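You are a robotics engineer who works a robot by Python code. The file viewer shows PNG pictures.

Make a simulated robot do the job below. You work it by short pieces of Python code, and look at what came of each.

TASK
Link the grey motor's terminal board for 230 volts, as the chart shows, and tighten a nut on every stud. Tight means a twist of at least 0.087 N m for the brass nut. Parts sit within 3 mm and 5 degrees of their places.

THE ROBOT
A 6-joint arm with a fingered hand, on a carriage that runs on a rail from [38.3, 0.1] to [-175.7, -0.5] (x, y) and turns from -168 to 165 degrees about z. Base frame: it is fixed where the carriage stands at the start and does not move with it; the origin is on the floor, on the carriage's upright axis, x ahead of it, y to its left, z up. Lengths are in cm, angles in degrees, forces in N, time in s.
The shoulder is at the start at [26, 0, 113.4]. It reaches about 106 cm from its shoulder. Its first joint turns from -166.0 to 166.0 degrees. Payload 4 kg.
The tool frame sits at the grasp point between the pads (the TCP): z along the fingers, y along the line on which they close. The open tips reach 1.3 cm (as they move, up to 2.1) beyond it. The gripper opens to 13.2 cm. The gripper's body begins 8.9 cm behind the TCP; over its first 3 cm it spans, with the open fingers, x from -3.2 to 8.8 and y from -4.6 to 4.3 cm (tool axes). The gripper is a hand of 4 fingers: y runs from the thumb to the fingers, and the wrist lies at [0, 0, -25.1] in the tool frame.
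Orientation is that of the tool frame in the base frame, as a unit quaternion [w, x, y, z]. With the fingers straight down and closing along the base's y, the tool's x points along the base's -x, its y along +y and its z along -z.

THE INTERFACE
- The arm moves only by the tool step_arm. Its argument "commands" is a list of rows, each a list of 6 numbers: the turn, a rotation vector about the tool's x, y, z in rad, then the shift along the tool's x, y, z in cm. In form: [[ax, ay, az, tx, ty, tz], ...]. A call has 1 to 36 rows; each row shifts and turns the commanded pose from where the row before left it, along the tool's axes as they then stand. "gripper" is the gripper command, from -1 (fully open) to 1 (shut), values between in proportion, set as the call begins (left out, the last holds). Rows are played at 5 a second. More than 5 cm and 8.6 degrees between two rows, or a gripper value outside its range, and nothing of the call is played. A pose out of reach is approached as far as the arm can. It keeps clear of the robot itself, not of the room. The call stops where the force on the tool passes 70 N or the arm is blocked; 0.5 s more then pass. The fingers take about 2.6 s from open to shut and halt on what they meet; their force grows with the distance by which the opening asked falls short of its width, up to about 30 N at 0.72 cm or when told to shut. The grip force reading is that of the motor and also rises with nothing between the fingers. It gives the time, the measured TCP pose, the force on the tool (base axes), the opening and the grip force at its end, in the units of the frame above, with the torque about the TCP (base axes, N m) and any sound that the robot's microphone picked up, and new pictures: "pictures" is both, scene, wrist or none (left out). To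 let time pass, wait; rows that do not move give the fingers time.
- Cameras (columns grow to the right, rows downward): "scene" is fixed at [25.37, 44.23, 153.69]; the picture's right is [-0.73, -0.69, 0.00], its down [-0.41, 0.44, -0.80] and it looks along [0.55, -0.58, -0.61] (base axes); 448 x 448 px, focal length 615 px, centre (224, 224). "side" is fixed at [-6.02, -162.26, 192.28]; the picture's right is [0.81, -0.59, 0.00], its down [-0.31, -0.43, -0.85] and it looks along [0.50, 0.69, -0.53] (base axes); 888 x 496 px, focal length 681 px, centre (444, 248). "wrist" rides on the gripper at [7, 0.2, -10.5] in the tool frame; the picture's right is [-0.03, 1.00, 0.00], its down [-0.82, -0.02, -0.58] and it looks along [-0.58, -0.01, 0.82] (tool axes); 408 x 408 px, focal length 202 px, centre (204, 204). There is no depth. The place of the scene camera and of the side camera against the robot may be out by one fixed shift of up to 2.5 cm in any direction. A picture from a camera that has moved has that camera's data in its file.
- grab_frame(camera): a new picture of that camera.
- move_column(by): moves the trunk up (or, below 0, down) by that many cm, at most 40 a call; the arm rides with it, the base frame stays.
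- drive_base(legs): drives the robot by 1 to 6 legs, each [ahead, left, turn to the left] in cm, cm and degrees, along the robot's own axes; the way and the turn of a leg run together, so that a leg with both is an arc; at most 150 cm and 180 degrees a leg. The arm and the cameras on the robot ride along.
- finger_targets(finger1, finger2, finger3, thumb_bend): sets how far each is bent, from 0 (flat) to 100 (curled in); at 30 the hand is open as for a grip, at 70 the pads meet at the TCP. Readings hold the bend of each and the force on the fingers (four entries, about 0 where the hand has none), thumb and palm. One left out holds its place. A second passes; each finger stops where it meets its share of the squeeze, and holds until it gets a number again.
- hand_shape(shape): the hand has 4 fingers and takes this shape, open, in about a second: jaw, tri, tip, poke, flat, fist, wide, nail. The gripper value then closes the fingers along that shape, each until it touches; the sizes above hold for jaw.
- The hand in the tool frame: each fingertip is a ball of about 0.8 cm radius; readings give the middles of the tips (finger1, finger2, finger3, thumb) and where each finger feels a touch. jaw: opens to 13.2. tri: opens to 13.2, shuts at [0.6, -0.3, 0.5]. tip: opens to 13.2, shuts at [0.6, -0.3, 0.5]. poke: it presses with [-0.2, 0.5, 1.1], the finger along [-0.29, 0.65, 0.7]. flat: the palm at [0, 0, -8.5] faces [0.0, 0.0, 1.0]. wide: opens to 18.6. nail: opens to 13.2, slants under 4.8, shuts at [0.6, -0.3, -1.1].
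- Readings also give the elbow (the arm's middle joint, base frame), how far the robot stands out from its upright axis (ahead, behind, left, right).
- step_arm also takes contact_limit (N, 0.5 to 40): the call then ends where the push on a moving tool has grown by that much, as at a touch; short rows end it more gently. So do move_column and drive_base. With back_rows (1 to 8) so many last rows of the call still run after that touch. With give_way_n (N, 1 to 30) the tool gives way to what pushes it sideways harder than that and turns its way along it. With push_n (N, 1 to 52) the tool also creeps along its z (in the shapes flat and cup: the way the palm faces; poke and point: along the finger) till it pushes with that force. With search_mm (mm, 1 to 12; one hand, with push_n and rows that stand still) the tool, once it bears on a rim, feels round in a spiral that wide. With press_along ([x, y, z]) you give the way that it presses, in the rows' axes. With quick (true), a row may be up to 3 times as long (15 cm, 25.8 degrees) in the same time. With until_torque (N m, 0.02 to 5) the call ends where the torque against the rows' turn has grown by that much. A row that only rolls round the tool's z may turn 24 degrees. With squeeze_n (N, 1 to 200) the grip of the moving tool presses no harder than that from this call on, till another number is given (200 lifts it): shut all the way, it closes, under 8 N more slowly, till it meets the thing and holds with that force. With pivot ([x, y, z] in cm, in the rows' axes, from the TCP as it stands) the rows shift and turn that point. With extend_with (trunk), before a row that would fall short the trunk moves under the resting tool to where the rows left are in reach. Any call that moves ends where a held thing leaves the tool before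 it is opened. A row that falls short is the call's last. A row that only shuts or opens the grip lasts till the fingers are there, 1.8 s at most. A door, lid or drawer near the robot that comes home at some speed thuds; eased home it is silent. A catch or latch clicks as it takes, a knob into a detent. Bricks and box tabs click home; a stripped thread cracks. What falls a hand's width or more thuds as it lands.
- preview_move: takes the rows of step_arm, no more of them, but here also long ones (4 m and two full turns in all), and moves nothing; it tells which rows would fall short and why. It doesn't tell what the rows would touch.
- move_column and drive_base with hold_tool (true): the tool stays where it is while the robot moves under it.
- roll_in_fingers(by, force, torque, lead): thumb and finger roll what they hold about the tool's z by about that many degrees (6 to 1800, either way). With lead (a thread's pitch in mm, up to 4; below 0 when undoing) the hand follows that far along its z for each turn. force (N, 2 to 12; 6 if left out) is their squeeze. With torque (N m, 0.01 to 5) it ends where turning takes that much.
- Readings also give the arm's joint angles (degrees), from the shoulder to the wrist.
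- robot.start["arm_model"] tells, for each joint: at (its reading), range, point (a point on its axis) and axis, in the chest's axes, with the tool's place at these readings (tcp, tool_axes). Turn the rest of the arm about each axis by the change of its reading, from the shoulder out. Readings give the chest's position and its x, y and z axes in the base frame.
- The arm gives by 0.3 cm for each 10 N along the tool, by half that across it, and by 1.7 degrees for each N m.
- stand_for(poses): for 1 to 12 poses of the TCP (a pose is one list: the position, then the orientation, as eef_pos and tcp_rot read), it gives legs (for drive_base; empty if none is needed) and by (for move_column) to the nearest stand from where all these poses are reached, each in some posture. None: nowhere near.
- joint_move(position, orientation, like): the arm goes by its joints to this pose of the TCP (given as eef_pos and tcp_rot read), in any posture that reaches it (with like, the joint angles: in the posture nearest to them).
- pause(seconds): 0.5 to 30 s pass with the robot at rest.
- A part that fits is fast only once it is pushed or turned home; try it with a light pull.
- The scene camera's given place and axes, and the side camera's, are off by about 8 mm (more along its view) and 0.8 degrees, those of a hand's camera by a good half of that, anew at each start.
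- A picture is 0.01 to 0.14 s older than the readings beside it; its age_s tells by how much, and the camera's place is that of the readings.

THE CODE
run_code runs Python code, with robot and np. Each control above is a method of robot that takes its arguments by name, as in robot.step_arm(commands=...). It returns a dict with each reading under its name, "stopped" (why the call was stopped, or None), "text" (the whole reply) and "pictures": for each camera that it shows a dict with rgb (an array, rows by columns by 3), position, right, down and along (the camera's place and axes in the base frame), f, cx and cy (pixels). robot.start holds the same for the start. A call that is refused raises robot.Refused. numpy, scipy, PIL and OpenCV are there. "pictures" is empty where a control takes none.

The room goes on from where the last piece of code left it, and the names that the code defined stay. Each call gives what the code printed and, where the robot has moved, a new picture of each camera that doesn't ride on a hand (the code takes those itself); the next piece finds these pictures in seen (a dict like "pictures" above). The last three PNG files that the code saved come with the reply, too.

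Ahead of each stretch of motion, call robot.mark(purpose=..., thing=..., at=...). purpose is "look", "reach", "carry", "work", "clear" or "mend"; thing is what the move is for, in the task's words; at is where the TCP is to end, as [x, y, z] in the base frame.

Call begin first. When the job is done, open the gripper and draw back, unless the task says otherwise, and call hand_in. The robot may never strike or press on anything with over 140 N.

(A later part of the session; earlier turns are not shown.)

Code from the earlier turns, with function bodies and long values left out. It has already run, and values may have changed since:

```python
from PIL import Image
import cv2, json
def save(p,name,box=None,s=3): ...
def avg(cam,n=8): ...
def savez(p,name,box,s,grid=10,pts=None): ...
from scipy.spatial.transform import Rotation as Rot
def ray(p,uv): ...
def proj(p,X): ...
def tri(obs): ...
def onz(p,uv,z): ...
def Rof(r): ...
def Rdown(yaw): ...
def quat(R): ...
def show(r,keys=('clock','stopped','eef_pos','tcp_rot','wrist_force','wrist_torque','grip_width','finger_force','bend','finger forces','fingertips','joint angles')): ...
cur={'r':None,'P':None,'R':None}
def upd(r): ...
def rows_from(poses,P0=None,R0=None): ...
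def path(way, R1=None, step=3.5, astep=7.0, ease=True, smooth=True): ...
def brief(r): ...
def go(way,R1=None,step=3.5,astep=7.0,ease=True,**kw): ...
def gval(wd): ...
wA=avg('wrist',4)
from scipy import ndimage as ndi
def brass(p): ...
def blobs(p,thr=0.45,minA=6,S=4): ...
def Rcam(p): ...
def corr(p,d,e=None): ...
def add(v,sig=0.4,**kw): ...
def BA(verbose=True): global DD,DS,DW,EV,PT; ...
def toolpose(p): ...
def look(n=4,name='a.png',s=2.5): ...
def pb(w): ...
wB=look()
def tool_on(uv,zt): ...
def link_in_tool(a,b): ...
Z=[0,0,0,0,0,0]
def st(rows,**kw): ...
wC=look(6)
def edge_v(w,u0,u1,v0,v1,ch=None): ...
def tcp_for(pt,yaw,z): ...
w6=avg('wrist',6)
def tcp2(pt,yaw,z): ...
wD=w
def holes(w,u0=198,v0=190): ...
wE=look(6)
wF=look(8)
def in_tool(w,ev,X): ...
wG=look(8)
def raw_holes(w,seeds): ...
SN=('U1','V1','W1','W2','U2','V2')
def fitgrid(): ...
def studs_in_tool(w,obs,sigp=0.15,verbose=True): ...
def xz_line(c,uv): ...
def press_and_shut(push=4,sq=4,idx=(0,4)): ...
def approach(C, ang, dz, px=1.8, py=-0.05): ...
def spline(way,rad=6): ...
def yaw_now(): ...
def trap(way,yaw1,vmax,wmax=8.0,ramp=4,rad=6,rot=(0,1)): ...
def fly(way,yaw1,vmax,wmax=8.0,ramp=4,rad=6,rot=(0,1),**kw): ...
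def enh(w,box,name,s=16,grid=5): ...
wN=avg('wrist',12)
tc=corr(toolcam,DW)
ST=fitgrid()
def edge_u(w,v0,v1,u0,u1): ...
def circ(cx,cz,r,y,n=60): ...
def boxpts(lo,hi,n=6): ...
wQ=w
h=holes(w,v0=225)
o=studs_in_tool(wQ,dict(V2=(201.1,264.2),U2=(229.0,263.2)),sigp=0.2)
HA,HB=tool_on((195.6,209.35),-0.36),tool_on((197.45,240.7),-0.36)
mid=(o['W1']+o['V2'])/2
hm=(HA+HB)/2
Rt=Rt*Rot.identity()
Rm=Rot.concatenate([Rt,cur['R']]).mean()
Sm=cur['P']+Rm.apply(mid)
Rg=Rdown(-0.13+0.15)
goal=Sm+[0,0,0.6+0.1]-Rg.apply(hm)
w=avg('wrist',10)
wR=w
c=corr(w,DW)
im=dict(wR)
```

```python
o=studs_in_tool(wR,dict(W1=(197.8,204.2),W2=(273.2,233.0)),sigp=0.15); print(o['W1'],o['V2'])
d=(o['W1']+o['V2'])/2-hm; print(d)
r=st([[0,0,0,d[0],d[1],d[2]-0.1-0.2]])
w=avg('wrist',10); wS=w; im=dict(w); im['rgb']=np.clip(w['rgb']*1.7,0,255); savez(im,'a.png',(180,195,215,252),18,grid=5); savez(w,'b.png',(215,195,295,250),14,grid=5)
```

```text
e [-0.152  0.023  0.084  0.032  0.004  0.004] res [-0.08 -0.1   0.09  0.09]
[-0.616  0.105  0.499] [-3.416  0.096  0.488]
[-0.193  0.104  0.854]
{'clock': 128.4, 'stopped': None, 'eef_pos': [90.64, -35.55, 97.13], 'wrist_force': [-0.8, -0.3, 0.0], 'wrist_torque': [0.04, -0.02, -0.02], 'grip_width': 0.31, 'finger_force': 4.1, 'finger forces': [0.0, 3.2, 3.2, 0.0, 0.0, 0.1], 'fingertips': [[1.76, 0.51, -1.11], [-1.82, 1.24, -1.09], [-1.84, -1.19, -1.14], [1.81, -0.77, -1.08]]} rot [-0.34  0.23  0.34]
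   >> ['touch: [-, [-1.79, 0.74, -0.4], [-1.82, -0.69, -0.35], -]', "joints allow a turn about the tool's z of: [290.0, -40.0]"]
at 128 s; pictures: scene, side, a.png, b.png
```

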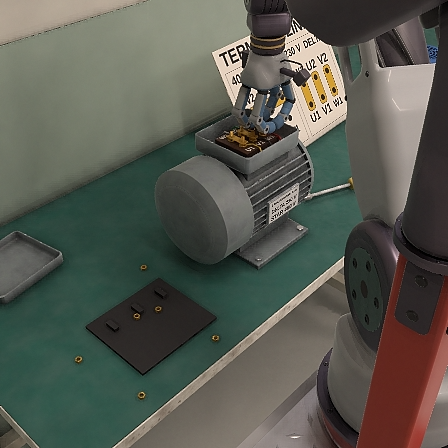

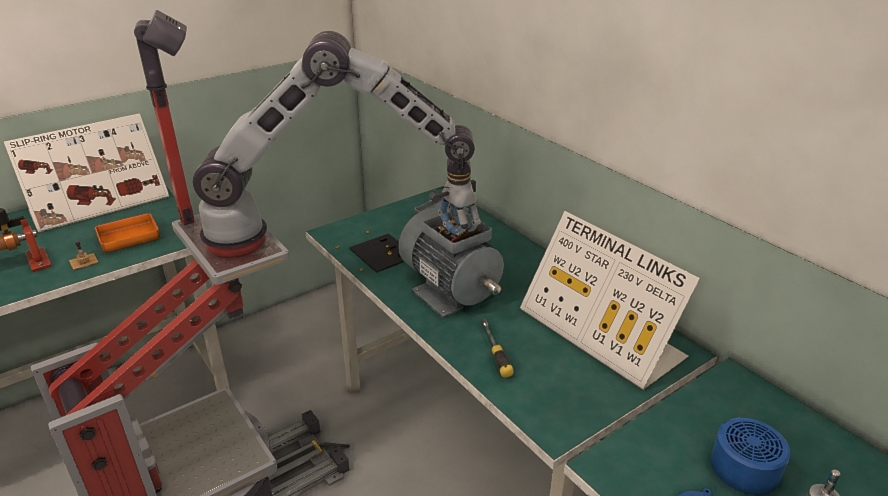

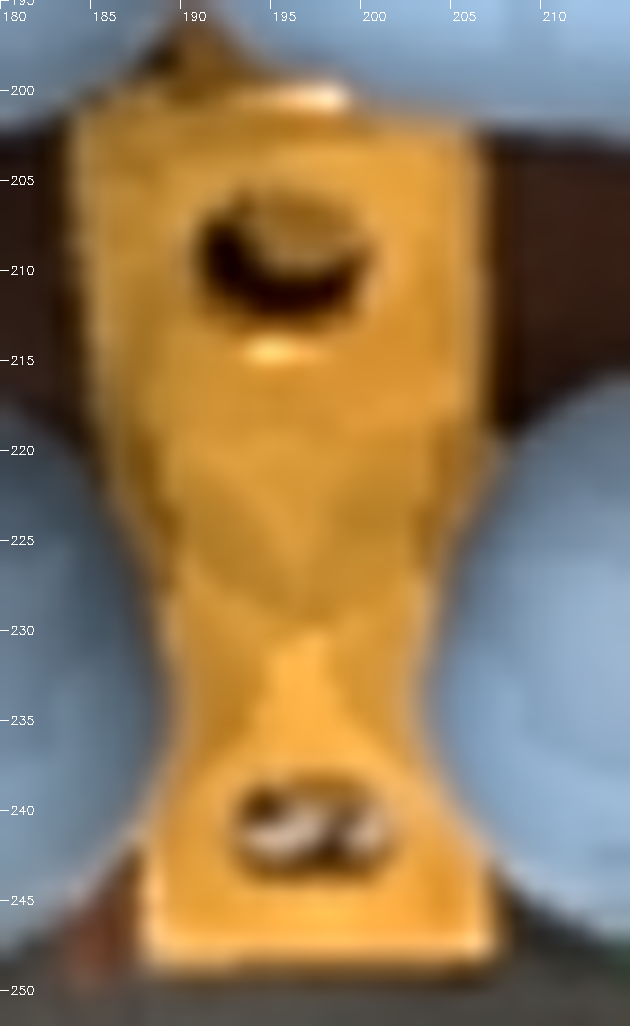

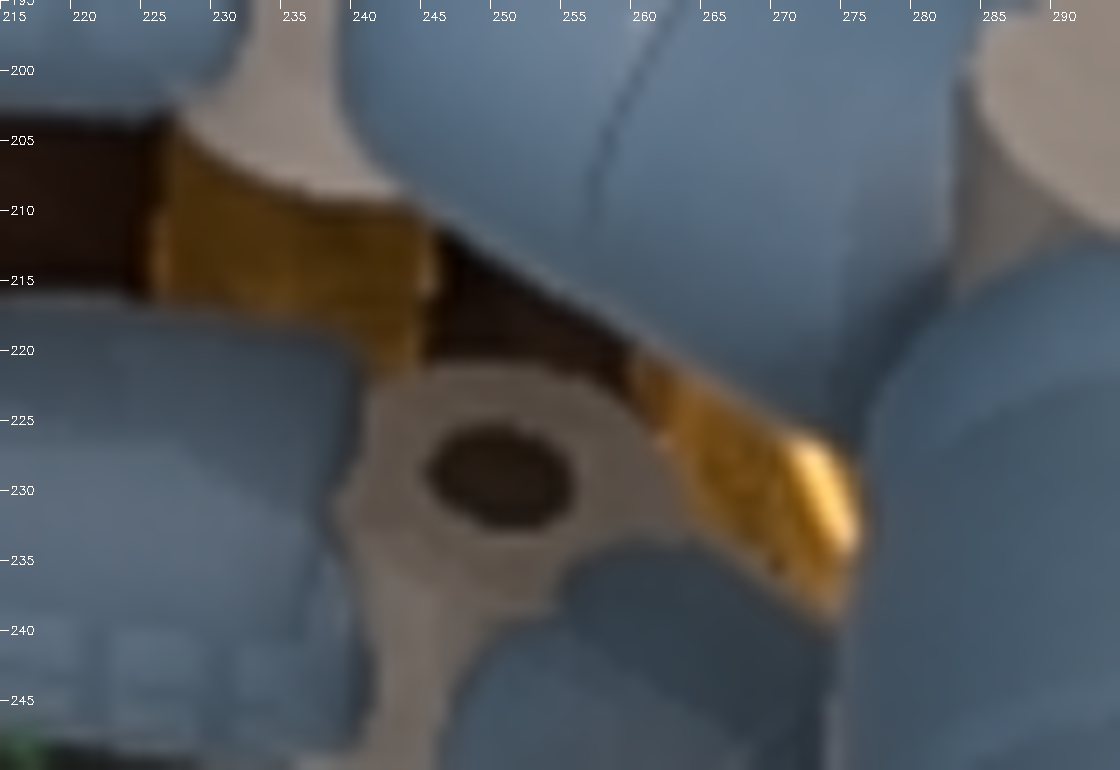

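```python
r=st([[0,0,0,0.0,0.055,0.06]]+[[0,0,0,0,0,0.08]]*4+[[0,0,0,0,0,0.15]]*3,contact_limit=2.0)
w=avg('wrist',4); savez(w,'a.png',(165,185,275,270),11,grid=5)
```

```text
{'clock': 129.5, 'stopped': "stopped in row 3: the force on the tool changed by as much as was asked; the commanded pose now lies on the row's line, as far along as the tool got", 'eef_pos': [90.72, -35.6, 97.08], 'wrist_force': [0.3, 0.0, -0.1], 'wrist_torque': [0.01, 0.0, -0.02], 'grip_width': 0.31, 'finger_force': 3.9, 'finger forces': [0.0, 3.3, 3.4, 0.0, 0.1, 0.0], 'fingertips': [[1.76, 0.51, -1.11], [-1.82, 1.24, -1.09], [-1.84, -1.19, -1.14], [1.81, -0.77, -1.08]]} rot [-0.34  0.12  0.34]
   >> ['touch: [-, [-1.85, 0.68, -0.39], [-1.75, -0.74, -0.37], -]', "joints allow a turn about the tool's z of: [290.0, -40.0]", "stopped in row 3: the force on the tool changed by as much as was asked; the commanded pose now lies on the row's line, as far along as the tool got"]
at 130 s; pictures: scene, side, a.png
```

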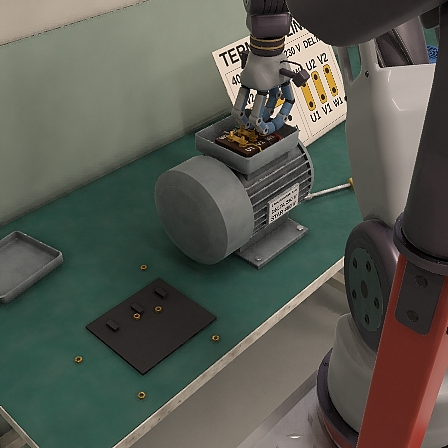

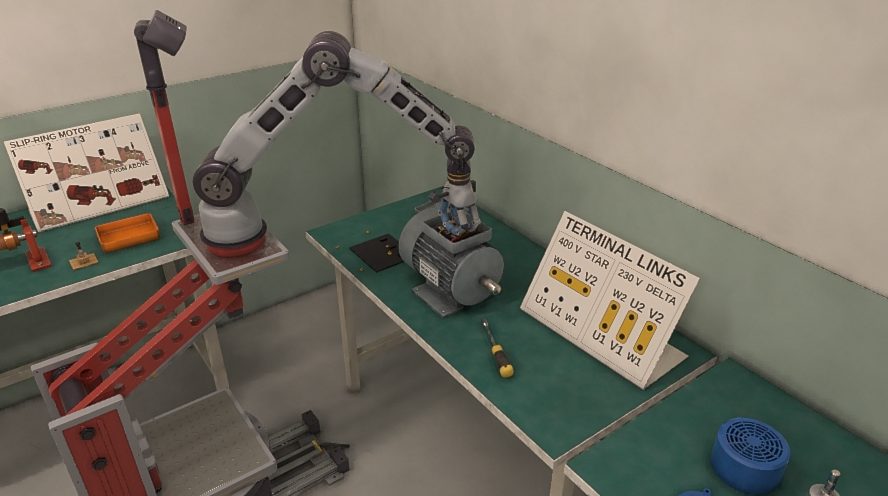

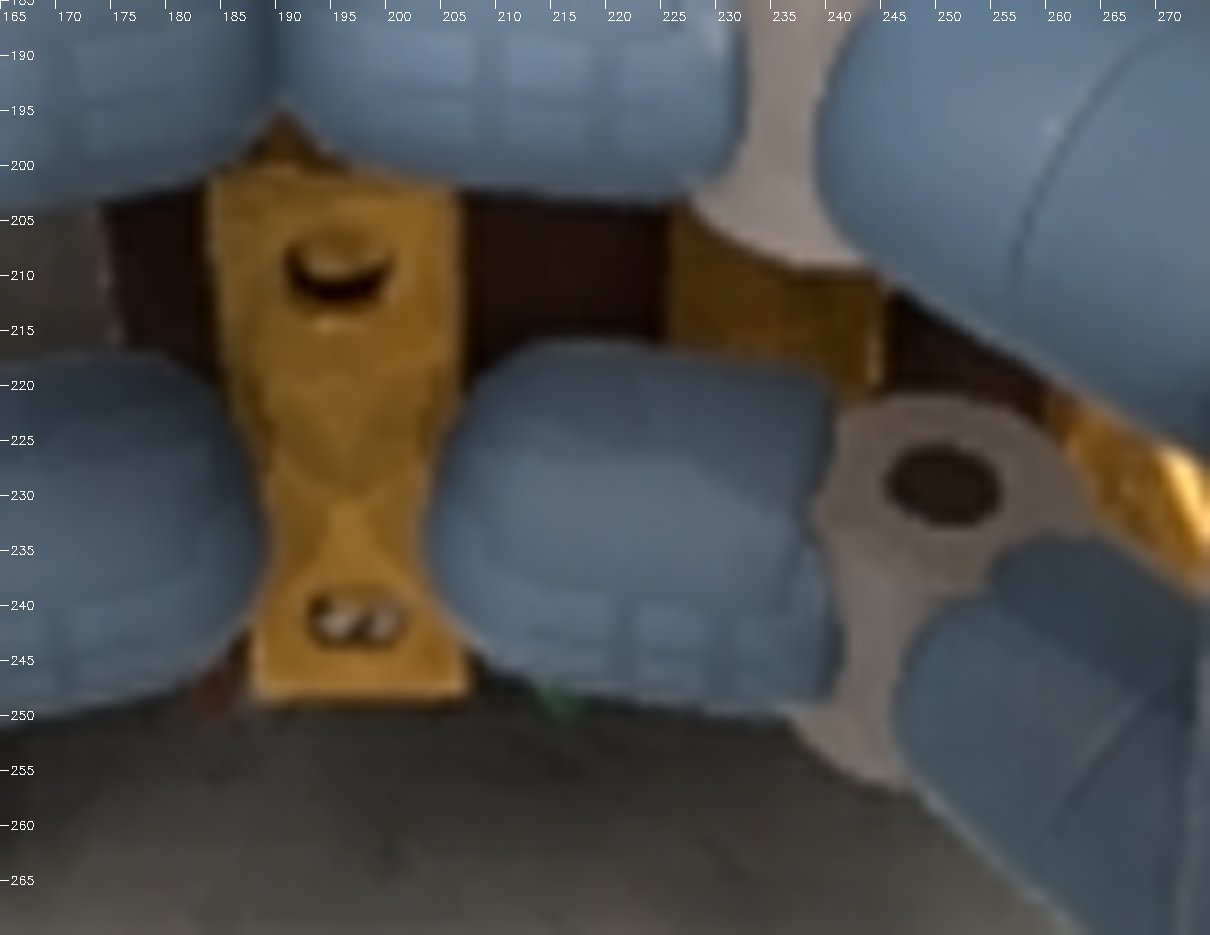

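```python
r=st([[0,0,0,0.11,0.0,0.0]]+[[0,0,0,0,0,0.07]]*3+[[0,0,0,0,0,0.16]]*3,contact_limit=2.0)
w=avg('wrist',4); savez(w,'a.png',(165,185,275,270),11,grid=5)
```

```text
{'clock': 131.2, 'stopped': None, 'eef_pos': [90.74, -35.49, 96.59], 'wrist_force': [0.1, -1.9, 0.3], 'wrist_torque': [-0.02, 0.02, -0.02], 'grip_width': 0.31, 'finger_force': 3.7, 'finger forces': [0.0, 2.6, 3.8, 0.0, 0.0, 0.0], 'fingertips': [[1.76, 0.51, -1.11], [-1.82, 1.24, -1.09], [-1.8, -1.35, -1.09], [1.81, -0.77, -1.08]]} rot [-0.34  0.12  0.34]
   >> ['touch: [-, [-1.88, 0.72, -0.43], [-1.87, -0.73, -0.41], -]', "joints allow a turn about the tool's z of: [290.0, -40.0]"]
at 131 s; pictures: scene, side, a.png
```

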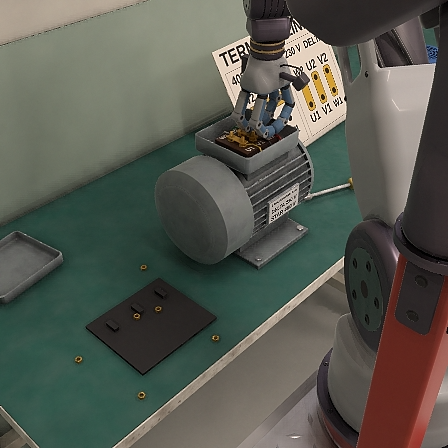

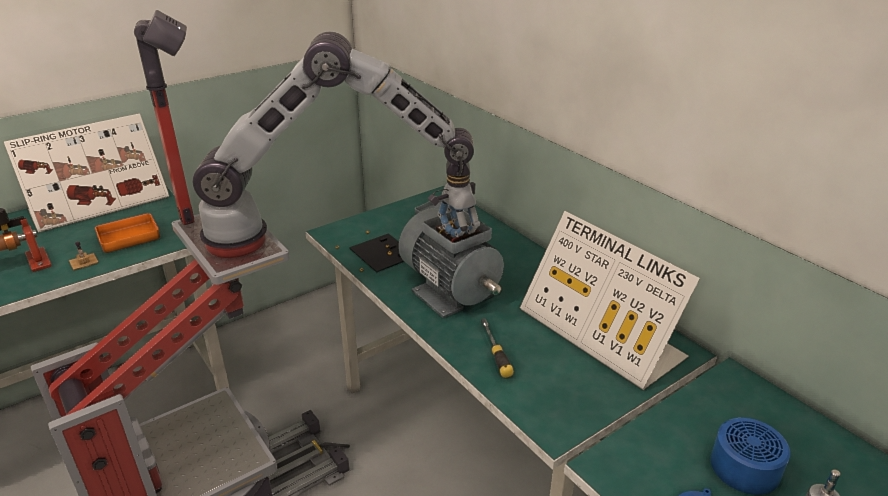

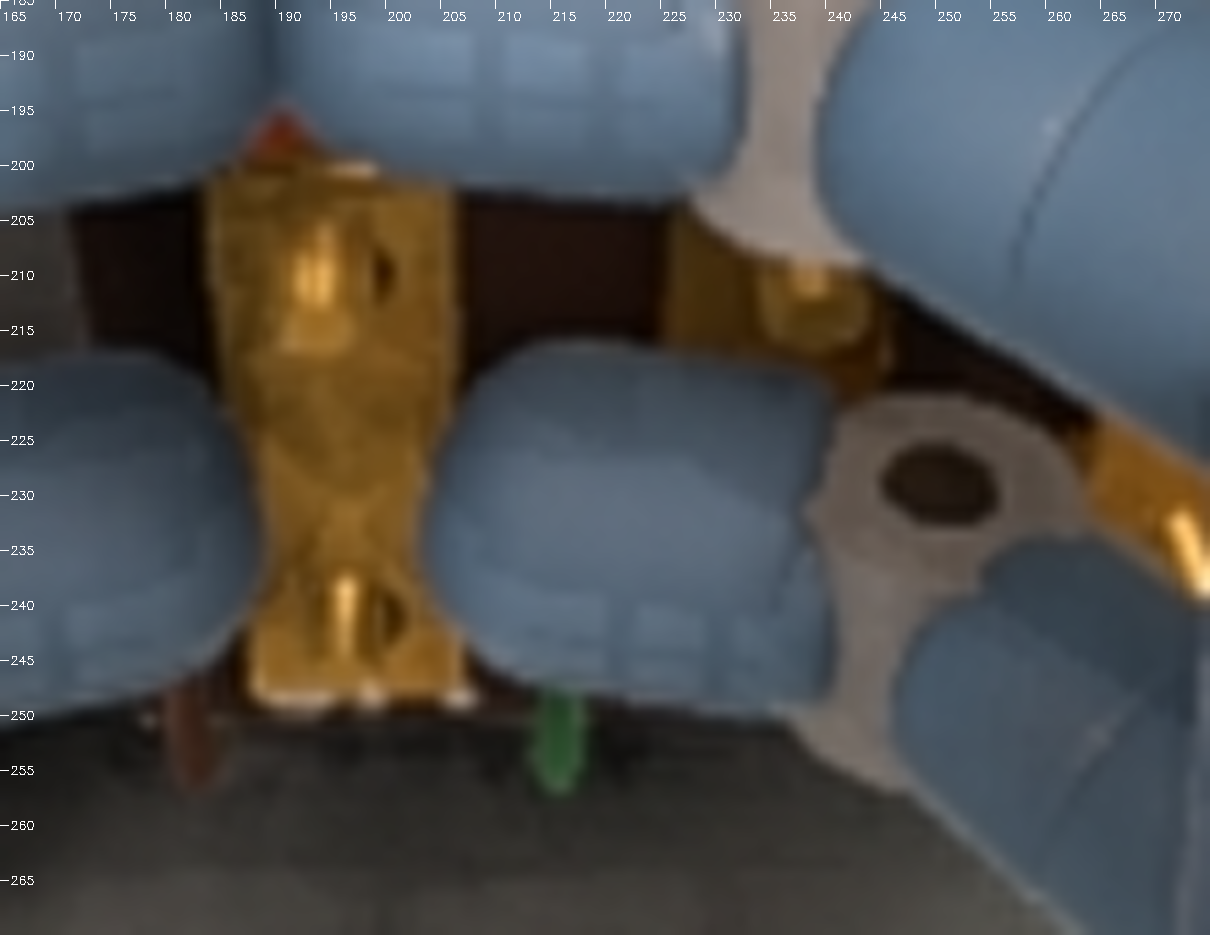

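```python
robot.mark(purpose='clear',thing='link',at=[90.7,-35.5,99.5])
r=st([Z],gripper=gval(1.7))
r=st([[0,0,0,0,0,-1.2],[0,0,0,0,0,-1.8]],gripper=gval(2.0))
wT=look(6); sc=avg('scene',4); savez(sc,'b.png',(190,100,310,190),10); sd=avg('side',4); savez(sd,'c.png',(415,200,500,260),14)
```

```text
{'clock': 132.2, 'stopped': None, 'eef_pos': [90.73, -35.45, 96.57], 'wrist_force': [-1.0, -0.2, -0.1], 'wrist_torque': [0.02, 0.0, 0.01], 'grip_width': 1.56, 'finger_force': 0.2, 'finger forces': [0.1, 0.0, 0.1, 0.0, 0.0, 0.1], 'fingertips': [[1.8, 1.63, -1.14], [-1.82, 1.59, -1.05], [-1.83, -1.71, -1.14], [1.75, -1.72, -1.09]]} rot [-0.34  0.23  0.34]
   >> ['mean force: [-0.02, -0.56, -0.06]', "joints allow a turn about the tool's z of: [290.0, -40.0]"]
{'clock': 133.1, 'stopped': None, 'eef_pos': [90.6, -35.46, 99.54], 'wrist_force': [-0.2, -0.2, -0.2], 'wrist_torque': [0.0, 0.01, 0.0], 'grip_width': 1.9, 'finger_force': 0.1, 'finger forces': [0.0, 0.0, 0.1, 0.0, 0.1, 0.0], 'fingertips': [[1.78, 1.81, -1.04], [-1.75, 1.83, -1.05], [-1.74, -1.88, -1.14], [1.79, -1.84, -1.16]]} rot [-0.34  0.12  0.34]
   >> ["joints allow a turn about the tool's z of: [290.0, -40.0]"]
cam-derived TCP [ 90.569 -35.405  99.534] [-0.25  0.06  0.09]
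at 133 s; pictures: scene, side, a.png, b.png, c.png
```

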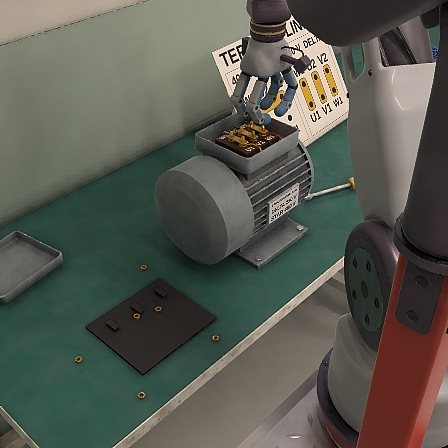

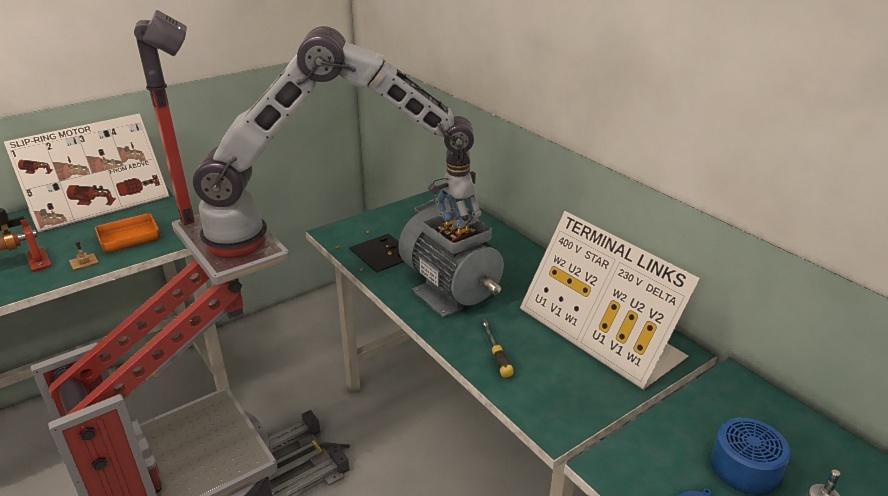

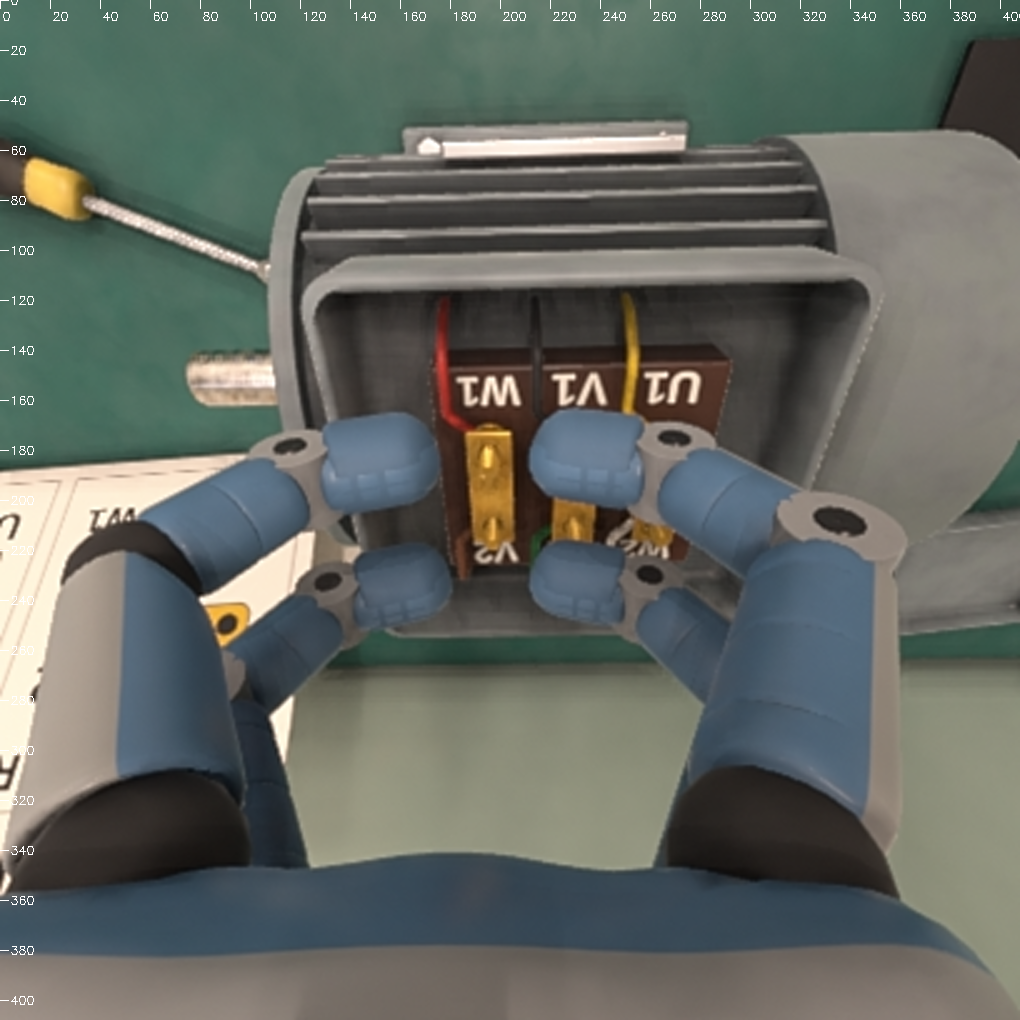

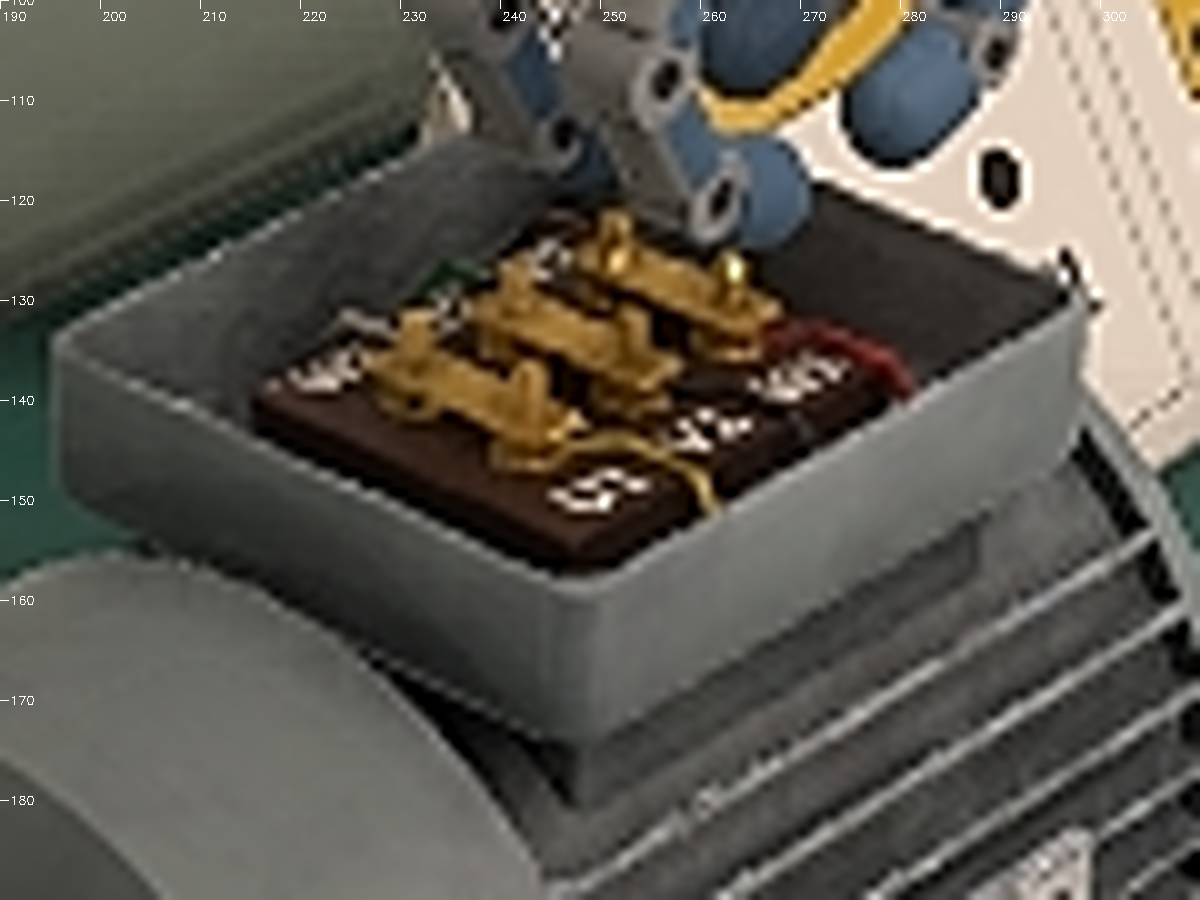

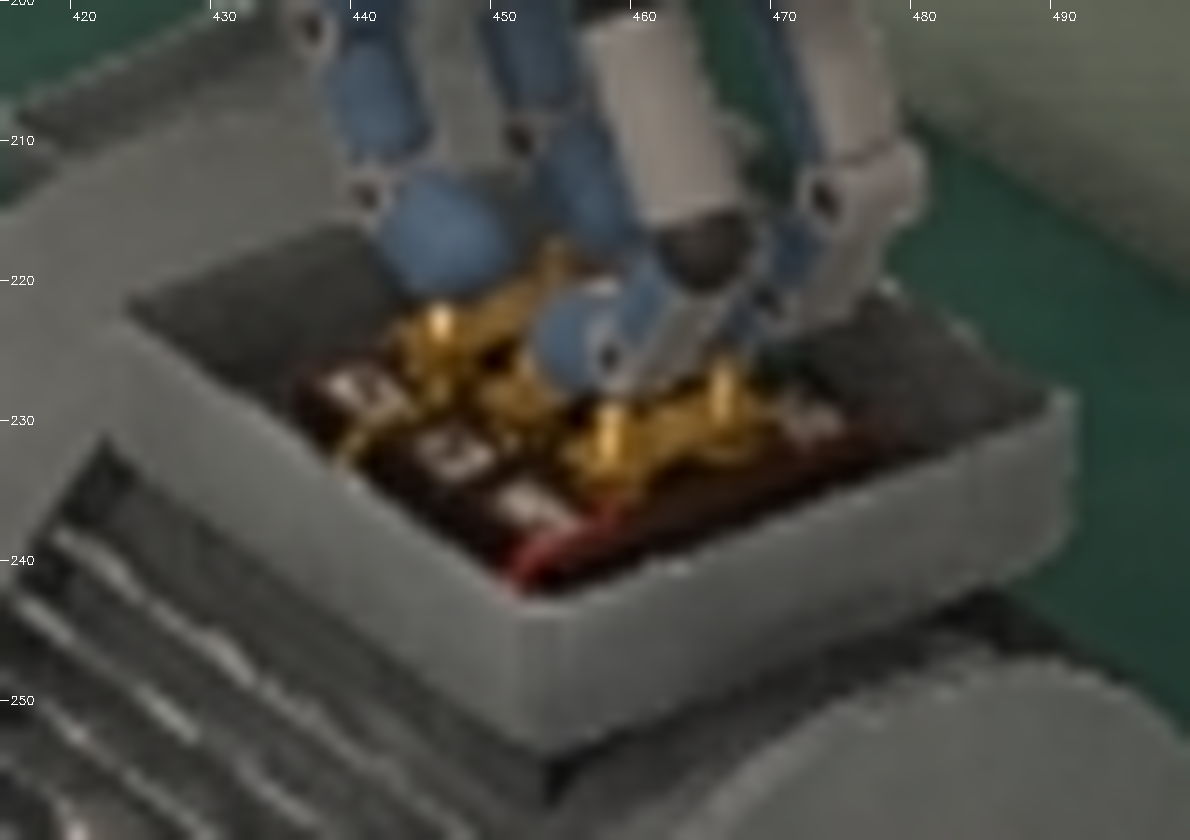

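```python
def rect(c,X,half=1.0,n=120):
    t=(np.arange(n)+.5)/n*2*half-half; gx,gy=np.meshgrid(t,-t)
    P=np.stack([X[0]+gx,X[1]+gy,np.full_like(gx,X[2])],-1); uv=proj(c,P.reshape(-1,3)).reshape(n,n,2)-0.5
    return cv2.remap(np.asarray(c['rgb'],np.float32),uv[...,0].astype('float32'),uv[...,1].astype('float32'),cv2.INTER_CUBIC),gx,gy
def hexfit(c,X,half=1.0):
    X=np.array(X,float)
    for it in range(3):
        im,gx,gy=rect(c,X,half); g=im[...,0]-im[...,2]; rr=np.hypot(gx,gy)
        top=np.percentile(g[rr<0.7],85); bg=np.percentile(g,20); m=g>bg+(top-bg)*0.55
        lab,n=ndi.label(ndi.binary_fill_holes(ndi.binary_closing(m,iterations=4))); k=max(range(1,n+1),key=lambda k:((lab==k)&(rr<0.75)).sum()); m=lab==k
        X[0]+=gx[m].mean(); X[1]+=gy[m].mean()
    z=(gx[m]-gx[m].mean())+1j*(gy[m]-gy[m].mean()); m6=(z**6).sum(); area=m.sum()*(2*half/120)**2
    return X,np.degrees(np.angle(m6))/6,np.sqrt(area/0.866),abs(m6)/(abs(z)**6).sum(),im
tiles=[]
for k,w in (('N6',wB),('N6',wC),('N5',w6),('N5',wD),('N2',w6),('N3',w6),('N2',wE),('N4',wE),('N4',wA),('N1',wE),('N1',wF),('N4',wQ)):
    c=corr(w,DW); X=PT[k].copy(); X[2]=75.1 if k in('N2','N3') else 74.5
    X,a,af,q,im=hexfit(c,X); print(k,X,'corner at',round(a,1),'AF',round(af,2),round(q,2)); tiles.append(np.clip(im,0,255).astype('uint8'))
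Image.fromarray(np.vstack([np.hstack(tiles[:6]),np.hstack(tiles[6:])])).resize((1440,480)).save('a.png')
def on_x(uv,x): o,d=ray(tc,uv); return o+d*(x-o[0])/d[0]
print('DIP',on_x((273,175.5),2.7),on_x((262.5,230),-0.9),'PIP',on_x((340,209.5),2.8))
cN=corr(wN,DW,EV['wN']); cG=corr(wG,DW,EV['wG']); cE=corr(wE,DW,EV['wE'])
for z in (96.5,96.7,96.9): print(z,'inner near x',onz(cN,(200,25),z).round(2),'side y',onz(cG,(195,149.5),z).round(2),onz(cG,(200,281),z).round(2),onz(cE,(200,258.5),z).round(2),onz(cE,(200,316),z).round(2),'x',onz(cG,(99,165),z).round(2),onz(cG,(290,160),z).round(2))
```

```text
N6 [76.029  9.539 74.5  ] corner at -0.9 AF 1.08 0.15
N6 [75.973  9.532 74.5  ] corner at -1.2 AF 1.08 0.11
N5 [88.723 11.692 74.5  ] corner at 25.1 AF 1.06 0.15
N5 [88.619 11.636 74.5  ] corner at 26.0 AF 1.02 0.2
N2 [87.319 -4.106 75.1  ] corner at 4.1 AF 1.05 0.19
N3 [88.725 -0.476 75.1  ] corner at 6.5 AF 1.06 0.15
N2 [87.248 -4.5   75.1  ] corner at 1.9 AF 1.16 0.08
N4 [75.674 -6.869 74.5  ] corner at 14.3 AF 1.18 0.05
N4 [75.517 -6.598 74.5  ] corner at 16.0 AF 1.2 0.04
N1 [ 98.029 -10.419  74.5  ] corner at -9.0 AF 1.18 0.03
N1 [ 97.916 -10.451  74.5  ] corner at -25.0 AF 1.07 0.12
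N4 [75.943 -7.03  74.5  ] corner at 15.1 AF 1.18 0.05
DIP [ 2.7    3.949 -1.912] [-0.9    3.965 -1.874] PIP [ 2.8    5.534 -4.836]
96.5 inner near x [ 86.1  -32.51  96.5 ] side y [ 92.36 -25.78  96.5 ] [ 92.  -40.3  96.5] [ 92.03 -26.17  96.5 ] [ 91.52 -40.22  96.5 ] x [ 85.71 -26.63  96.5 ] [ 98.75 -26.75  96.5 ]
96.7 inner near x [ 86.13 -32.51  96.7 ] side y [ 92.37 -25.71  96.7 ] [ 92.01 -40.    96.7 ] [ 92.04 -25.93  96.7 ] [ 91.54 -39.8   96.7 ] x [ 85.82 -26.54  96.7 ] [ 98.67 -26.67  96.7 ]
96.9 inner near x [ 86.15 -32.5   96.9 ] side y [ 92.38 -25.63  96.9 ] [ 92.03 -39.7   96.9 ] [ 92.05 -25.69  96.9 ] [ 91.56 -39.39  96.9 ] x [ 85.94 -26.45  96.9 ] [ 98.58 -26.58  96.9 ]
at 133 s; pictures: a.png
```

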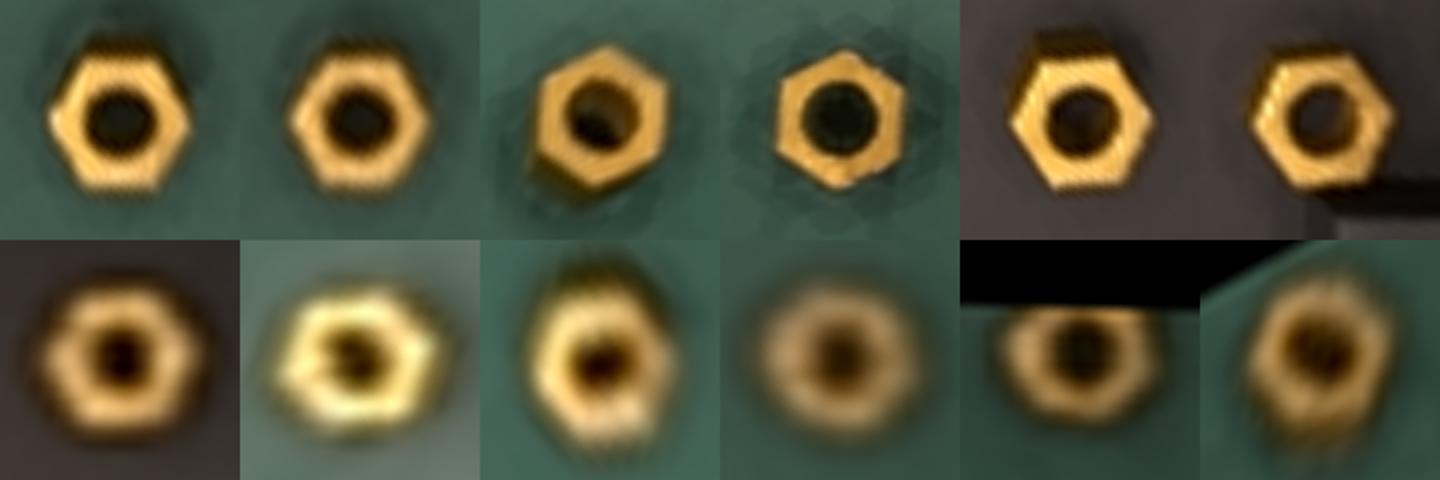

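```python
NUT=dict(N5=(88.68,11.68,25.5),N6=(75.97,9.48,-1),N2=(87.27,-4.35,3.5),N3=(88.72,-0.58,6.5),N4=(75.65,-6.8,15),N1=(98.05,-10.4,-20))
c=NUT['N5'][:2]; yaw=25.5
robot.mark(purpose='reach',thing='brass nut',at=list(tcp_for(c,yaw,75.3)))
r=fly([[90,-28,102],[90,-8,101],tcp_for(c,yaw,82)],yaw,4.2,rad=10)
r=upd(robot.hand_shape(shape='tip'))
r=st([[0,0,0,0,0,z] for z in (0.2,0.4,0.6,0.7,0.8,0.8,0.7,0.6,0.4)],gripper=gval(2.0))
w=look(6); wU=w
sc=avg('scene',4); savez(sc,'b.png',(20,270,140,390),8)
```

```text
rows 17
{'clock': 136.9, 'stopped': None, 'eef_pos': [90.17, 12.45, 81.83], 'wrist_force': [0.2, 0.9, 0.2], 'wrist_torque': [0.0, -0.02, 0.02], 'grip_width': 1.91, 'finger_force': 0.0, 'finger forces': [0.1, 0.1, 0.1, 0.1, 0.1, 0.0], 'fingertips': [[1.78, 1.81, -1.04], [-1.75, 1.83, -1.05], [-1.74, -1.88, -1.14], [1.79, -1.84, -1.16]]} rot [-0.14 -0.09 25.29]
   >> ["joints allow a turn about the tool's z of: [270.0, -70.0]"]
{'clock': 140.1, 'stopped': None, 'eef_pos': [90.24, 12.37, 76.79], 'wrist_force': [0.2, 0.2, -0.5], 'wrist_torque': [-0.02, 0.0, 0.0], 'grip_width': 2.45, 'finger_force': 1.2, 'finger forces': [0.0, 0.0, 0.0, 0.0, 0.1, 0.0], 'fingertips': [[1.72, 1.64, 0.48], [-1.74, 1.57, 0.46], [-1.8, -1.74, 0.36], [1.8, -2.14, 0.46]]} rot [-0.16 -0.2  25.29]
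   >> ["joints allow a turn about the tool's z of: [270.0, -70.0]"]
cam-derived TCP [90.191 12.408 76.596] [-0.18 -0.21 25.13]
at 140 s; pictures: scene, side, a.png, b.png
```

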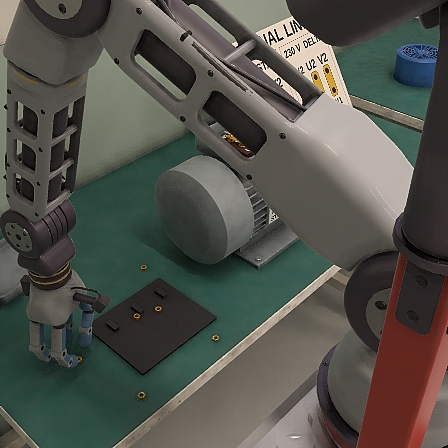

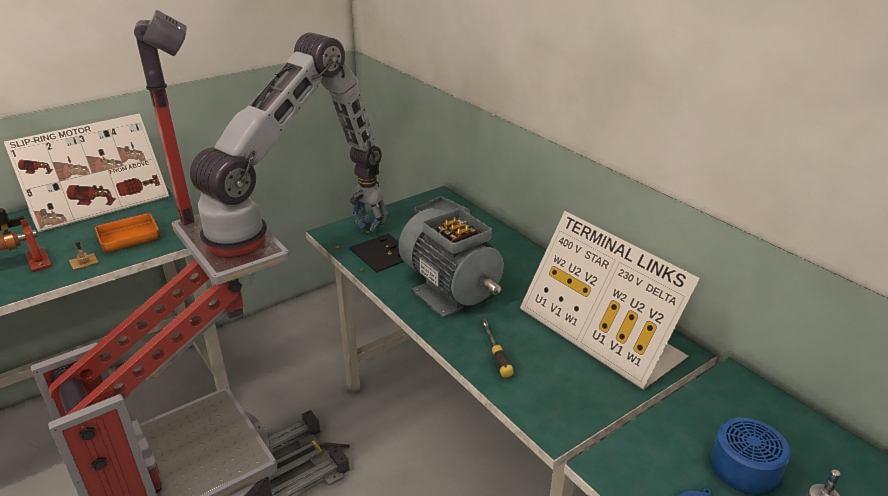

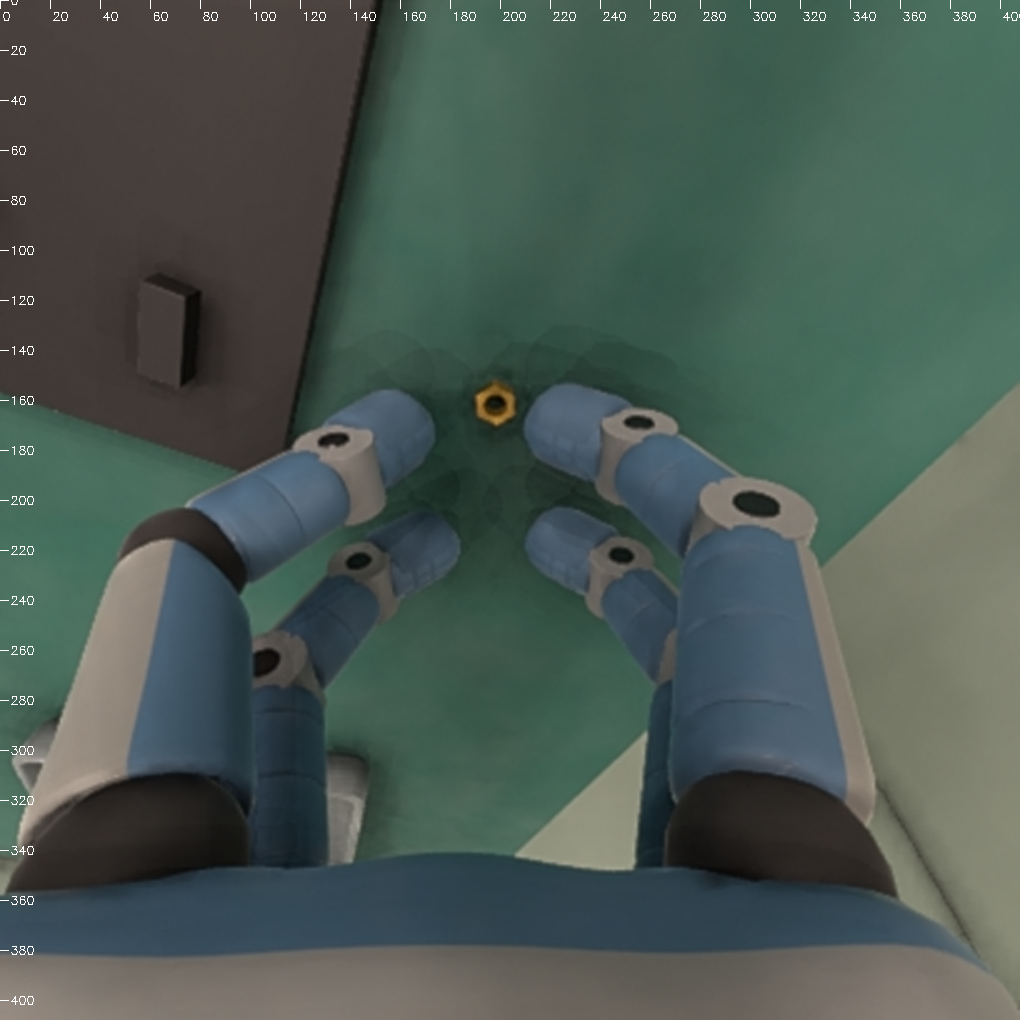

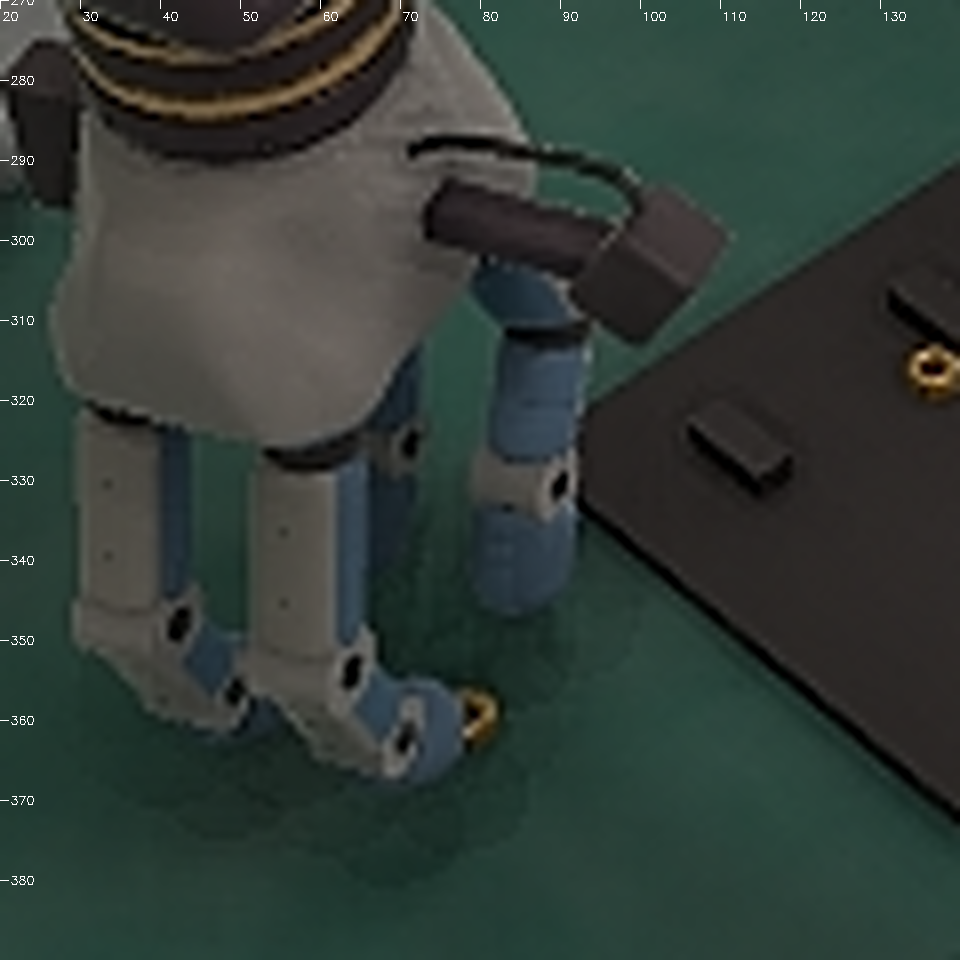

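```python
def nut_in_tool(w,guess,zt):
    # rectify on the plane z=zt of the tool frame; returns middle, corner angle about tool z, AF
    c=dict(tc); c['rgb']=w['rgb']; X,a,af,q,im=hexfit(c,[guess[0],guess[1],zt]); return X,a,af,q,im
w=look(6); wU=w; Pt,Rt=toolpose(w); zt=(Pt[2]+cur['P'][2])/2-74.5+0.05
X,a,af,q,im=nut_in_tool(w,tool_on((198,161.5),zt),zt); print(X,a,af,q)
savez(w,'b.png',(120,140,280,240),7,grid=5)
print('DIP f1',on_x((255.5,169),2.7),'thumb',on_x((133.3,175.8),2.7),'f2',on_x((248.3,222),-0.9),'f3',on_x((143.5,224.5),-0.9),'PIP',on_x((302.5,201.5),2.8))
```

```text
cam-derived TCP [90.191 12.408 76.596] [-0.18 -0.21 25.13]
[1.681 0.199 2.243] -0.01619495775218406 1.0923486431179525 0.17197802001006682
DIP f1 [ 2.7    3.262 -1.158] thumb [ 2.7   -2.933 -1.603] f2 [-0.9    3.265 -1.129] f3 [-0.9   -3.242 -1.166] PIP [ 2.8    4.402 -4.284]
at 140 s; pictures: a.png, b.png
```

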